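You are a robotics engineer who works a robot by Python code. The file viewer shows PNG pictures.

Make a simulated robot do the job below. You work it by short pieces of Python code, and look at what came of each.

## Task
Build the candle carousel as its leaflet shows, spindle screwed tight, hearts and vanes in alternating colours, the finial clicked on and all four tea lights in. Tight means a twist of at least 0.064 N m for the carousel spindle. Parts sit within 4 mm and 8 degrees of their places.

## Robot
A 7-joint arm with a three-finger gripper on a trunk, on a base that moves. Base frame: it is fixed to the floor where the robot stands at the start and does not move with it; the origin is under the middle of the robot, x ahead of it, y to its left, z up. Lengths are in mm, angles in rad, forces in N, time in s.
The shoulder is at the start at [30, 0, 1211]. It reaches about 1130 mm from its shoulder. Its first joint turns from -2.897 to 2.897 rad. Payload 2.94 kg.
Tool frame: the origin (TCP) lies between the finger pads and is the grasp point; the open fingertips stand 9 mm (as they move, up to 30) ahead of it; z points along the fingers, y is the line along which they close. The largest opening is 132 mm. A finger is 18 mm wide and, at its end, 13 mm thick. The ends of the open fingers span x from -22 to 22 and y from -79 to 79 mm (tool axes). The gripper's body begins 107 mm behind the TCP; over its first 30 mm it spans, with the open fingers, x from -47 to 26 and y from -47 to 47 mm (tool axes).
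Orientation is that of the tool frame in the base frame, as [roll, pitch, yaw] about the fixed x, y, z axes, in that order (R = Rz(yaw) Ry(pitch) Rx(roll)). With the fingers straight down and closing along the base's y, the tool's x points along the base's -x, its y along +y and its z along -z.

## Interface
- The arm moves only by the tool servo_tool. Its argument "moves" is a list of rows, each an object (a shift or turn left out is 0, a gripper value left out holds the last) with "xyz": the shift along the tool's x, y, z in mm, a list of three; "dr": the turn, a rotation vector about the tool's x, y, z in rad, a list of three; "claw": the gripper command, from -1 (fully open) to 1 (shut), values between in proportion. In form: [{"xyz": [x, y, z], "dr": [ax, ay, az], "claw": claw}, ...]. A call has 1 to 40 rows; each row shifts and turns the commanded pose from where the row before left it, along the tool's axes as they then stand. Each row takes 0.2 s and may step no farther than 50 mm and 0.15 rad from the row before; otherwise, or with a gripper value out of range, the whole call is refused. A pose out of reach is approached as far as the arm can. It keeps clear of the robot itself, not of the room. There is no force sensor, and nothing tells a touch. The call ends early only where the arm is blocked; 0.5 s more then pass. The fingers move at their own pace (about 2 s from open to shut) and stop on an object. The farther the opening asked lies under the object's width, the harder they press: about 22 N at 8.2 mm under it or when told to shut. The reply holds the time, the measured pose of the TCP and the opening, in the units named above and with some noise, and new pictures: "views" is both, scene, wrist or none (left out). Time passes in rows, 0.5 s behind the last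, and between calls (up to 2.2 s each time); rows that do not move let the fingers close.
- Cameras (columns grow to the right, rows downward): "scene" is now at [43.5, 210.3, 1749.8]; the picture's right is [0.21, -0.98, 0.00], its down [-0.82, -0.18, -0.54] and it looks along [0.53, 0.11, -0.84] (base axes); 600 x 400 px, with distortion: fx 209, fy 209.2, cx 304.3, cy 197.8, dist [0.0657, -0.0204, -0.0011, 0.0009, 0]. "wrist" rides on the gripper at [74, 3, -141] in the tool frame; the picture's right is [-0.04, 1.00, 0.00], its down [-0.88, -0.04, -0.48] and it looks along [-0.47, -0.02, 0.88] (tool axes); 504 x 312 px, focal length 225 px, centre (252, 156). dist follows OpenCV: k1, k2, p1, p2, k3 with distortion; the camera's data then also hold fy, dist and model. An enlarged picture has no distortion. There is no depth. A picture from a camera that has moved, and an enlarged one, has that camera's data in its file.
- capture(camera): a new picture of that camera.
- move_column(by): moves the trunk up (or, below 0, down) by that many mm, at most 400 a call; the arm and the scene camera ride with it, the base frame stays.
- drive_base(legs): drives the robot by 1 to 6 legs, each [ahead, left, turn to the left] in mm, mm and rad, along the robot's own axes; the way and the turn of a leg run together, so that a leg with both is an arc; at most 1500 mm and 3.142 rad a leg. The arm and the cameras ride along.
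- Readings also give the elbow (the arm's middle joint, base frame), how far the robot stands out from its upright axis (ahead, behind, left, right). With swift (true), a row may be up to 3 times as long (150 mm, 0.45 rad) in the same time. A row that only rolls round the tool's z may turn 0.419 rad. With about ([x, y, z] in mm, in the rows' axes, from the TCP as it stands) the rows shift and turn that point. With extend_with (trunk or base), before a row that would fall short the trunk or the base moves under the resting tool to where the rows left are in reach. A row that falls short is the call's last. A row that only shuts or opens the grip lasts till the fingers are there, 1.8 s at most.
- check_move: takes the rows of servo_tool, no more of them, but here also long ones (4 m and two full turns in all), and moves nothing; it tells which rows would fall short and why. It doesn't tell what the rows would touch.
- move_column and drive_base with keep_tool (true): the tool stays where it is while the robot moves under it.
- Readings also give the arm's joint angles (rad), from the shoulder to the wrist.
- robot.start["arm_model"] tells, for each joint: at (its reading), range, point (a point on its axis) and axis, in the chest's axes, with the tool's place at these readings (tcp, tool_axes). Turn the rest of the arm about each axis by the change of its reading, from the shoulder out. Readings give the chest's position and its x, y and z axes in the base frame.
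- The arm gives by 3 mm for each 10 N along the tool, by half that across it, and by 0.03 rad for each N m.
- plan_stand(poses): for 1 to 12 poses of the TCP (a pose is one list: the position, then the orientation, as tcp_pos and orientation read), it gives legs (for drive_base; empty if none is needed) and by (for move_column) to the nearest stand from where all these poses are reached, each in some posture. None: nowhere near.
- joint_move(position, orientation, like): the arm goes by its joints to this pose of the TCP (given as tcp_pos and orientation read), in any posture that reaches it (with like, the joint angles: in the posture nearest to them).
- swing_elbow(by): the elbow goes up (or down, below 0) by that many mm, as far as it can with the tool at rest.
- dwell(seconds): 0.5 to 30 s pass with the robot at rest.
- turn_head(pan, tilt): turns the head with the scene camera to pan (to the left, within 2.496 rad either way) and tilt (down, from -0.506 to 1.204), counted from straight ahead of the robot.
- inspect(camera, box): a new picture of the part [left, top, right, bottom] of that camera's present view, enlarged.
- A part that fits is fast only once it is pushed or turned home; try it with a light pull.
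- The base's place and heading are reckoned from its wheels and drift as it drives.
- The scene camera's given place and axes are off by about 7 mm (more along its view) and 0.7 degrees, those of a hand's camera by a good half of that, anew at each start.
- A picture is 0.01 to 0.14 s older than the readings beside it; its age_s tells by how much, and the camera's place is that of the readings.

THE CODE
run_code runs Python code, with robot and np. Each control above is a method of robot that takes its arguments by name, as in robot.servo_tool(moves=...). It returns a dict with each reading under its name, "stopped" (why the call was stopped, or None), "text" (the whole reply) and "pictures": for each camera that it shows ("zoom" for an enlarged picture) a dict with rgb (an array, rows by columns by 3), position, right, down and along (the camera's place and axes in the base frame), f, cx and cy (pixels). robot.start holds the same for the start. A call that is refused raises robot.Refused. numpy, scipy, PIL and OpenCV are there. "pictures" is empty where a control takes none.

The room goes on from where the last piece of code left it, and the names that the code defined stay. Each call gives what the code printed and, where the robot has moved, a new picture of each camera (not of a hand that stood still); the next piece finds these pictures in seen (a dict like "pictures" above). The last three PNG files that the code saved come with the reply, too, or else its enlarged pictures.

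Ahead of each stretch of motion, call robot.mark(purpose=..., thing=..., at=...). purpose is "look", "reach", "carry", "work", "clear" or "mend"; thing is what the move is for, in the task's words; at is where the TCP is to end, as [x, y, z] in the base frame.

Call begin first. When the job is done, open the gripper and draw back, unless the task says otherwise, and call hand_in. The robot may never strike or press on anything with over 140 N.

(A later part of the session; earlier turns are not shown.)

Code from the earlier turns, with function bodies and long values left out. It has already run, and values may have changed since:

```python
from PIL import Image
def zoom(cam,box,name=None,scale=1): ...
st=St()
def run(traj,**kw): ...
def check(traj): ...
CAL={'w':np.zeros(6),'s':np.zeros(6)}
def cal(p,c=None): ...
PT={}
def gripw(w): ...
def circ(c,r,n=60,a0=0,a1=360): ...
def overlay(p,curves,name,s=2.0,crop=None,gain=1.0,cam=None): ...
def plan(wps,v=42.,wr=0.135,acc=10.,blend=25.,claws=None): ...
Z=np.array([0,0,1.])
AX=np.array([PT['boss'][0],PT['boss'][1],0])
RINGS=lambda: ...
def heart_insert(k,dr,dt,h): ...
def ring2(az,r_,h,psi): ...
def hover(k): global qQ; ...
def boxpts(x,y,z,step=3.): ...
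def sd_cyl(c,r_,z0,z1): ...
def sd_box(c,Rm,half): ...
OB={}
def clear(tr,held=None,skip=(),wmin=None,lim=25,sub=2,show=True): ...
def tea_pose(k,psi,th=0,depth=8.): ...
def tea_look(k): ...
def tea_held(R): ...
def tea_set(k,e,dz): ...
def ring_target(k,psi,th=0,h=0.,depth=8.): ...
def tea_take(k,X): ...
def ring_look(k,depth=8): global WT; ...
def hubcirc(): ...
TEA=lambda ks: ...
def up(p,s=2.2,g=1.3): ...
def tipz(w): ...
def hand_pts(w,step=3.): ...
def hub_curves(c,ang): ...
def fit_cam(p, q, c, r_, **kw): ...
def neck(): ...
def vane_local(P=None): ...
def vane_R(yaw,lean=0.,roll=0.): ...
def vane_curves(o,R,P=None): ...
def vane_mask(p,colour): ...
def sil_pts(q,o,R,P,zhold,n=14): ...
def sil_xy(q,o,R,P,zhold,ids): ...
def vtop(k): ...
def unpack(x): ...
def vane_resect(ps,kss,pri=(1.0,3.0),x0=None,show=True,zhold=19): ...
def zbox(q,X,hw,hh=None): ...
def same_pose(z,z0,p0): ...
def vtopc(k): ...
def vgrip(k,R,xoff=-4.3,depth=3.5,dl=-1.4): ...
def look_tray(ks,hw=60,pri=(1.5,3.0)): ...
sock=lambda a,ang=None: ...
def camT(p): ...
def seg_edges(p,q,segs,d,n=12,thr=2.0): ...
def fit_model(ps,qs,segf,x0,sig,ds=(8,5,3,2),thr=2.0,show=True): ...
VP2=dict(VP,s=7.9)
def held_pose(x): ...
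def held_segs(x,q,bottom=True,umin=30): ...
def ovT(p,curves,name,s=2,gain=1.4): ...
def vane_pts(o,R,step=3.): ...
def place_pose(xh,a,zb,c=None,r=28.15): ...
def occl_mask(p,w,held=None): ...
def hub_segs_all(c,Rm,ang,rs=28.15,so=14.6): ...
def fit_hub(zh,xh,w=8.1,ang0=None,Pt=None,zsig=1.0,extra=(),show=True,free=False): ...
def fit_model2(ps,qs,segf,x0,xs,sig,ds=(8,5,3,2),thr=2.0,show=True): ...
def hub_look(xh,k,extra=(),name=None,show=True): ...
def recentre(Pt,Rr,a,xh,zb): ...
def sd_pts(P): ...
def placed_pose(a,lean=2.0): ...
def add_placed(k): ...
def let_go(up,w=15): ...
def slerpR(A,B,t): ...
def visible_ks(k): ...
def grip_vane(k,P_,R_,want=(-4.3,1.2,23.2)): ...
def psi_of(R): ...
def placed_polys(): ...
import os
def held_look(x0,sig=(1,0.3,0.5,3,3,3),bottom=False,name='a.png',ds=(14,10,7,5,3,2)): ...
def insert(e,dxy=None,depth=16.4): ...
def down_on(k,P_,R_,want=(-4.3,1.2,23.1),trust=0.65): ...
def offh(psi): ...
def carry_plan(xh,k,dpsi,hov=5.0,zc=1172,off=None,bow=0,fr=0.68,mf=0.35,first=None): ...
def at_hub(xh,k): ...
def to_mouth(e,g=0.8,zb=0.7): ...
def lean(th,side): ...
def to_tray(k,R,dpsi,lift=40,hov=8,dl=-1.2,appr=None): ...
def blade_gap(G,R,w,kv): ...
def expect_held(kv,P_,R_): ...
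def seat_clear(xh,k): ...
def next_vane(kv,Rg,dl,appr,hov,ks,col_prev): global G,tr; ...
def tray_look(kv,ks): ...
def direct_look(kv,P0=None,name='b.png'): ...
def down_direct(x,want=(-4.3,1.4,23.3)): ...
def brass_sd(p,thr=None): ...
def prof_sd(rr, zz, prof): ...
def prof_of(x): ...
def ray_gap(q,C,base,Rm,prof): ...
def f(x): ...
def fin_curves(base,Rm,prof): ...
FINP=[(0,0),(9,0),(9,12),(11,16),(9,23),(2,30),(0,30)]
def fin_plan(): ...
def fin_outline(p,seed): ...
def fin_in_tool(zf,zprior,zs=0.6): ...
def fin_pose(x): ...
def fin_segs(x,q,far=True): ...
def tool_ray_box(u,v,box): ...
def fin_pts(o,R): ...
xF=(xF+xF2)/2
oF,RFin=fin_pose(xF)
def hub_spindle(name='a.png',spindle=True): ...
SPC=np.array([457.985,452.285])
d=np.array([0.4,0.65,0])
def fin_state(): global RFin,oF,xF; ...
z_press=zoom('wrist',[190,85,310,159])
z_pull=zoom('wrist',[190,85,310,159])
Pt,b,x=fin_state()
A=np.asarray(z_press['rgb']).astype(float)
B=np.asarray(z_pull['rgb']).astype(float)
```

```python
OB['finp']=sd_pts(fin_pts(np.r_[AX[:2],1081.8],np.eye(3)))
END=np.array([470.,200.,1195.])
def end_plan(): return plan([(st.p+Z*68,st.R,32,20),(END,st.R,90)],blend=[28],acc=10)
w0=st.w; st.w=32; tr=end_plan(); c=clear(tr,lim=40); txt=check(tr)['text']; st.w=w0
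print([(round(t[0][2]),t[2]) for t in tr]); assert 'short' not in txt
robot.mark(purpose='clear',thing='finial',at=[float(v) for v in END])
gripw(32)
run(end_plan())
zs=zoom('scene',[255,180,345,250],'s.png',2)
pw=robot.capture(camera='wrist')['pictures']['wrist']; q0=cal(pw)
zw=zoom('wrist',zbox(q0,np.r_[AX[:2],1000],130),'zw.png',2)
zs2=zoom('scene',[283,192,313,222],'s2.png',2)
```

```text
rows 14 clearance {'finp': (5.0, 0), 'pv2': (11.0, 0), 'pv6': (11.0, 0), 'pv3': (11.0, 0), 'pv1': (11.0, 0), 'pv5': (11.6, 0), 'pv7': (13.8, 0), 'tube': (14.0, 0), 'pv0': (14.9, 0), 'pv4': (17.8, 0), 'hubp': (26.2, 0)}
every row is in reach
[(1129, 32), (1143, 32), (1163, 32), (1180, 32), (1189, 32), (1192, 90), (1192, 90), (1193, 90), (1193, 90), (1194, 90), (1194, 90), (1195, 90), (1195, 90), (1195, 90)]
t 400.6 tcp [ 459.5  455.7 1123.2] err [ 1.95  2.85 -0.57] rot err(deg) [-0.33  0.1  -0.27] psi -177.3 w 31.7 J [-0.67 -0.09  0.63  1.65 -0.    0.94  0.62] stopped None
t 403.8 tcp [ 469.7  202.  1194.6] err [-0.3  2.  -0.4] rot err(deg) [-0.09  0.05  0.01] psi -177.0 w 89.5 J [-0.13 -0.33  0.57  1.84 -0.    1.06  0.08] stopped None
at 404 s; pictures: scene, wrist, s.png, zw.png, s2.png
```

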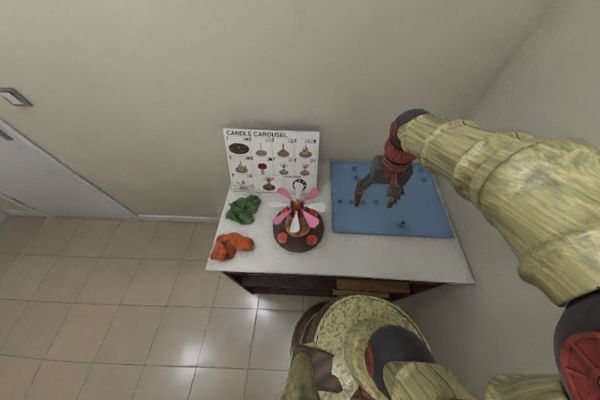

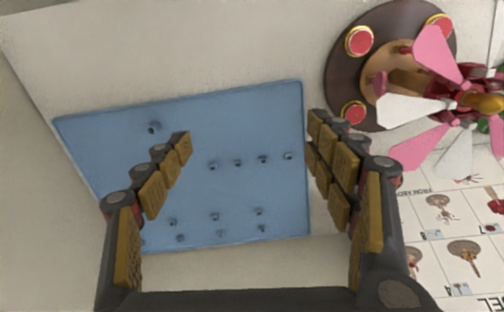

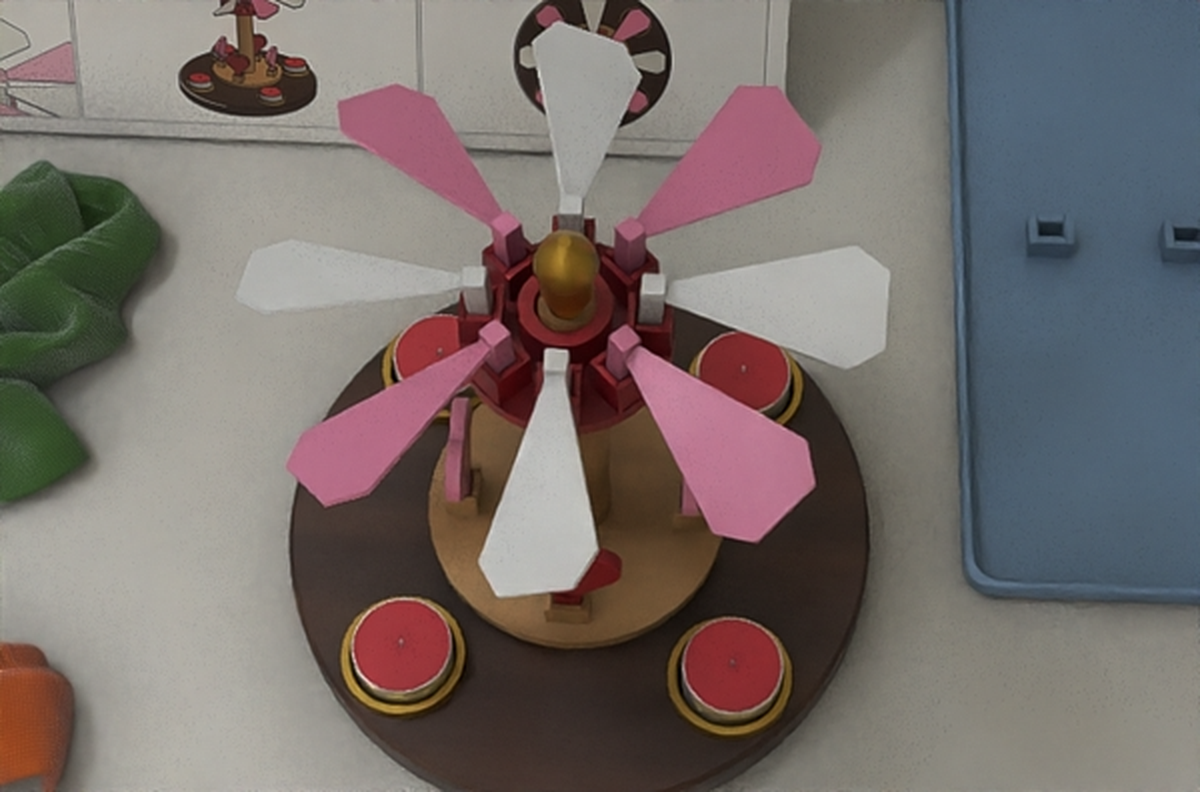

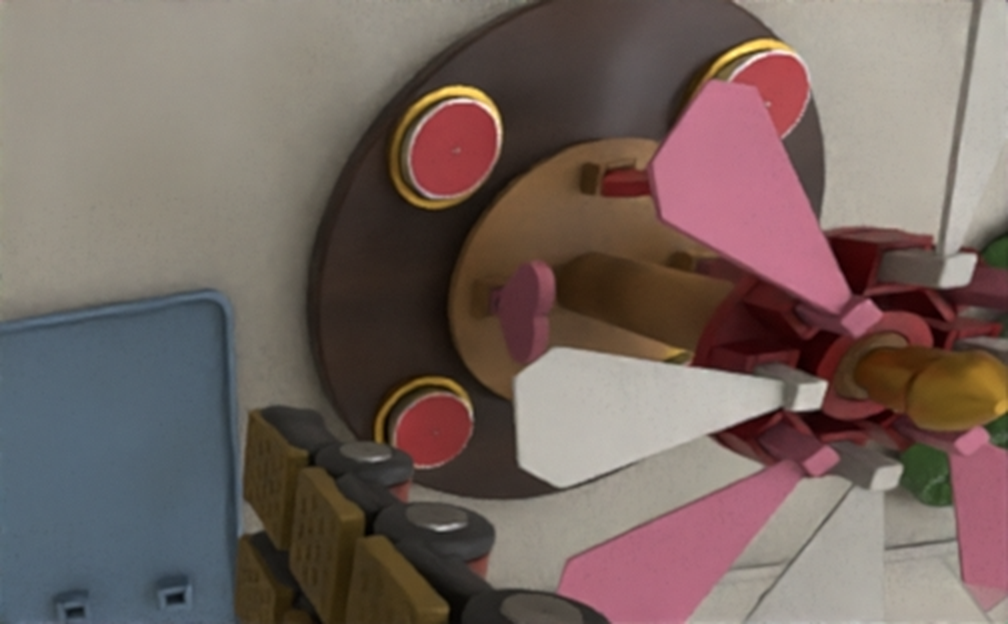

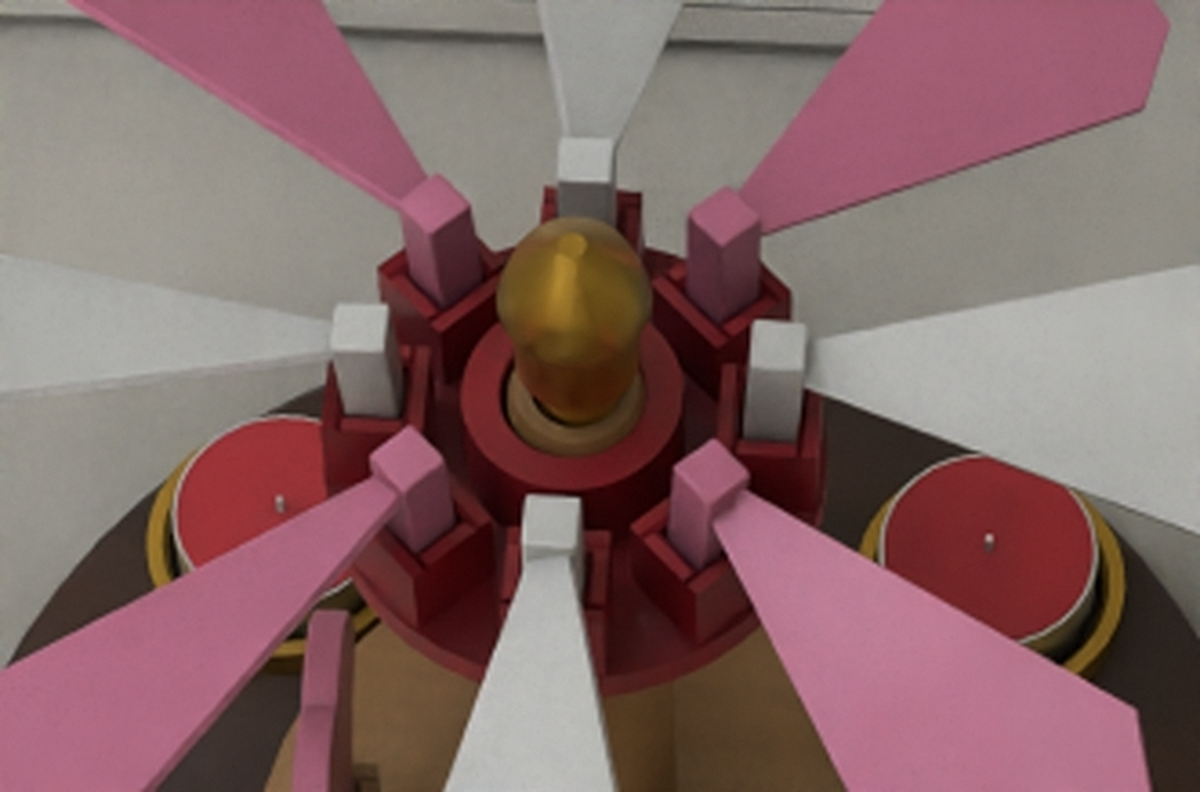

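```python
zs=zoom('scene',[258,176,338,246])
q=cal(zs)
# align the scene camera by a small turn and shift on the four tea-light rings, then fit each vane
def cam_x(x):
    qq=cal(zs,CAL['s']+np.r_[x[:3],0,0,0]); qq['position']=qq['position']+np.array([4.0,5.5,0])*0+x[3:6]; return qq
def vane_segs(o,R):
    s,b=vane_local(VP2); b=b@R.T+o; m=(b[:6]+b[6:])/2
    lerp=lambda A,B,t:A*(1-t)+B*t
    return [(lerp(m[0],m[1],.25),m[1]),(m[1],m[2]),(m[2],m[3]),(m[3],m[4]),(m[4],lerp(m[5],m[4],.25))]
def all_segs(x,qq):
    S=[]
    for k in range(8):
        o,R=placed_pose(x[3]+45*k,x[4]); S+=vane_segs(o+x[:3],R)
    return S
xv=fit_model([zs],[q],all_segs,[0,0,0,8.0,3.5],[8,8,1,3,1.5],ds=(12,8,5,3,2),thr=1.0)
for k in range(8):
    def sg(y,qq):
        o,R=placed_pose(xv[3]+45*k+y[0],xv[4]+y[1]); return vane_segs(o+xv[:3]+Z*y[2],R)
    y=fit_model([zs],[q],sg,[0,0,0],[3,2,2],ds=(5,3,2),thr=1.0,show=False); print(k,'yaw off %.1f  droop %.1f  height off %.1f'%(y[0],xv[4]+y[1],y[2]))
cur=[]
for k in range(8):
    o,R=placed_pose(xv[3]+45*k,xv[4]); cur+=[(c_,col) for c_,col in vane_curves(o+xv[:3],R,VP2) if col in('cyan',) or (col=='lime' and len(c_)==5)]
cur+=fin_curves(np.r_[AX[:2],1081.8]+xv[:3],np.eye(3),FINP)[-1:]+[(circ(PT[k_]+xv[:3],23.45),'yellow') for k_ in ['rFL','rFR','rNL','rNR']]
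overlay(zs,cur,'a.png',s=2,gain=1.1)
zl=zoom('scene',[220,124,324,198],'l.png',2)
s0=np.asarray(robot.start['pictures']['scene']['rgb']).astype(np.uint8); s1=np.asarray(robot.capture(camera='scene')['pictures']['scene']['rgb']).astype(np.uint8)
Image.fromarray(np.hstack([s0,s1])).save('cmp.png')
```

```text
fit [1.99 3.53 0.95 8.03 2.59] n [293] cost/pt 0.09 sd [0.37 0.11 0.5  0.03 0.22]
0 yaw off -0.1  droop 1.1  height off -1.1
1 yaw off 0.1  droop 0.5  height off -1.6
2 yaw off -0.2  droop 2.4  height off -0.8
3 yaw off 0.2  droop 3.3  height off 1.4
4 yaw off -0.1  droop 3.0  height off 0.5
5 yaw off 0.1  droop 3.1  height off 0.9
6 yaw off 0.2  droop 2.6  height off -0.4
7 yaw off -0.3  droop 1.0  height off -0.8
at 404 s; pictures: a.png, l.png, cmp.png
```

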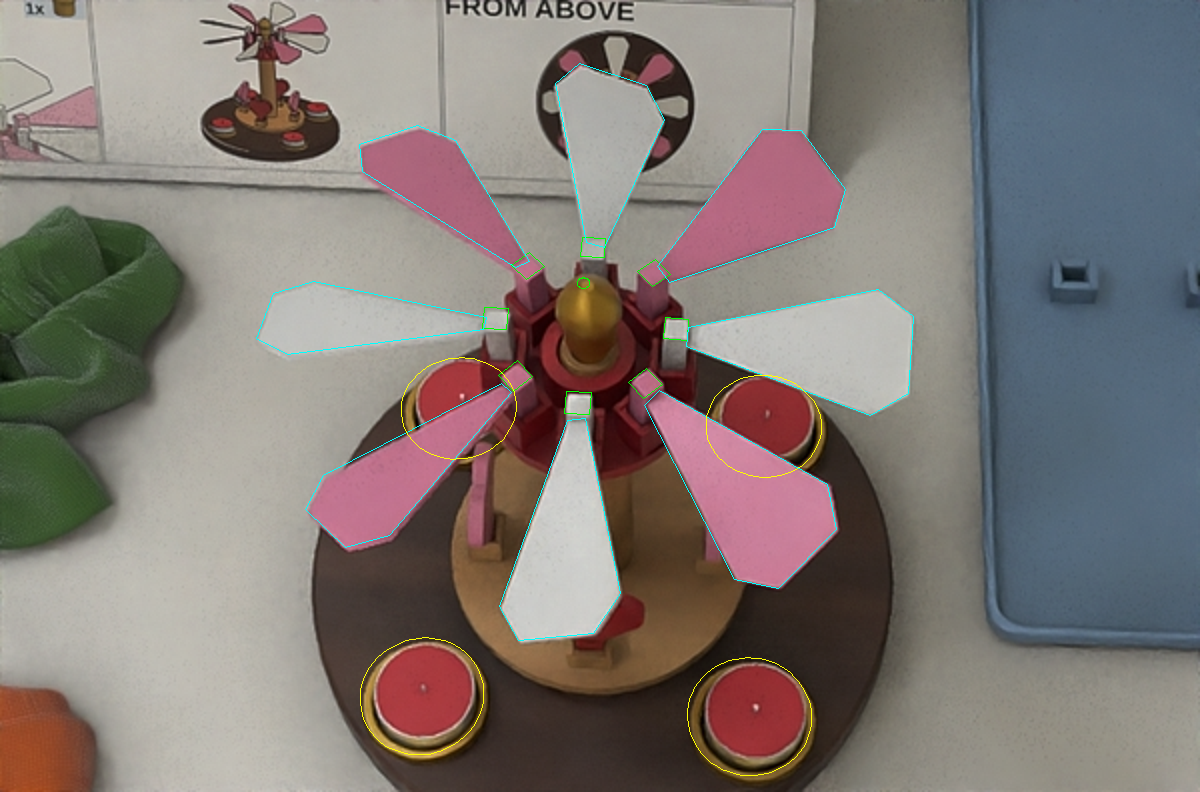

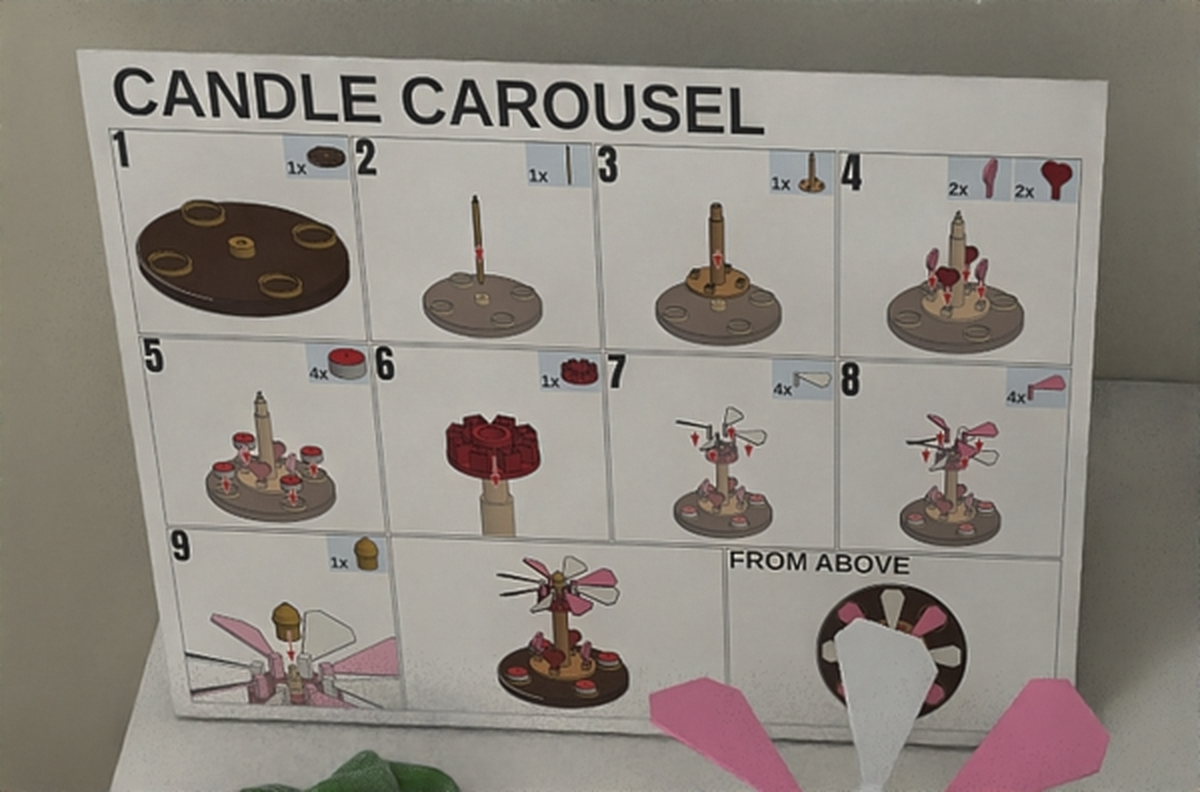

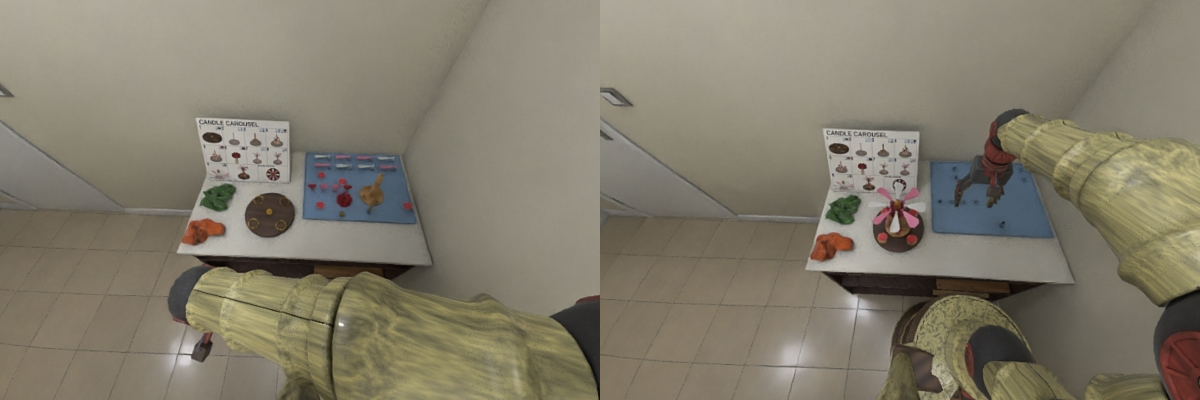

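Request:
hand_in()

```text
Handed in.
```

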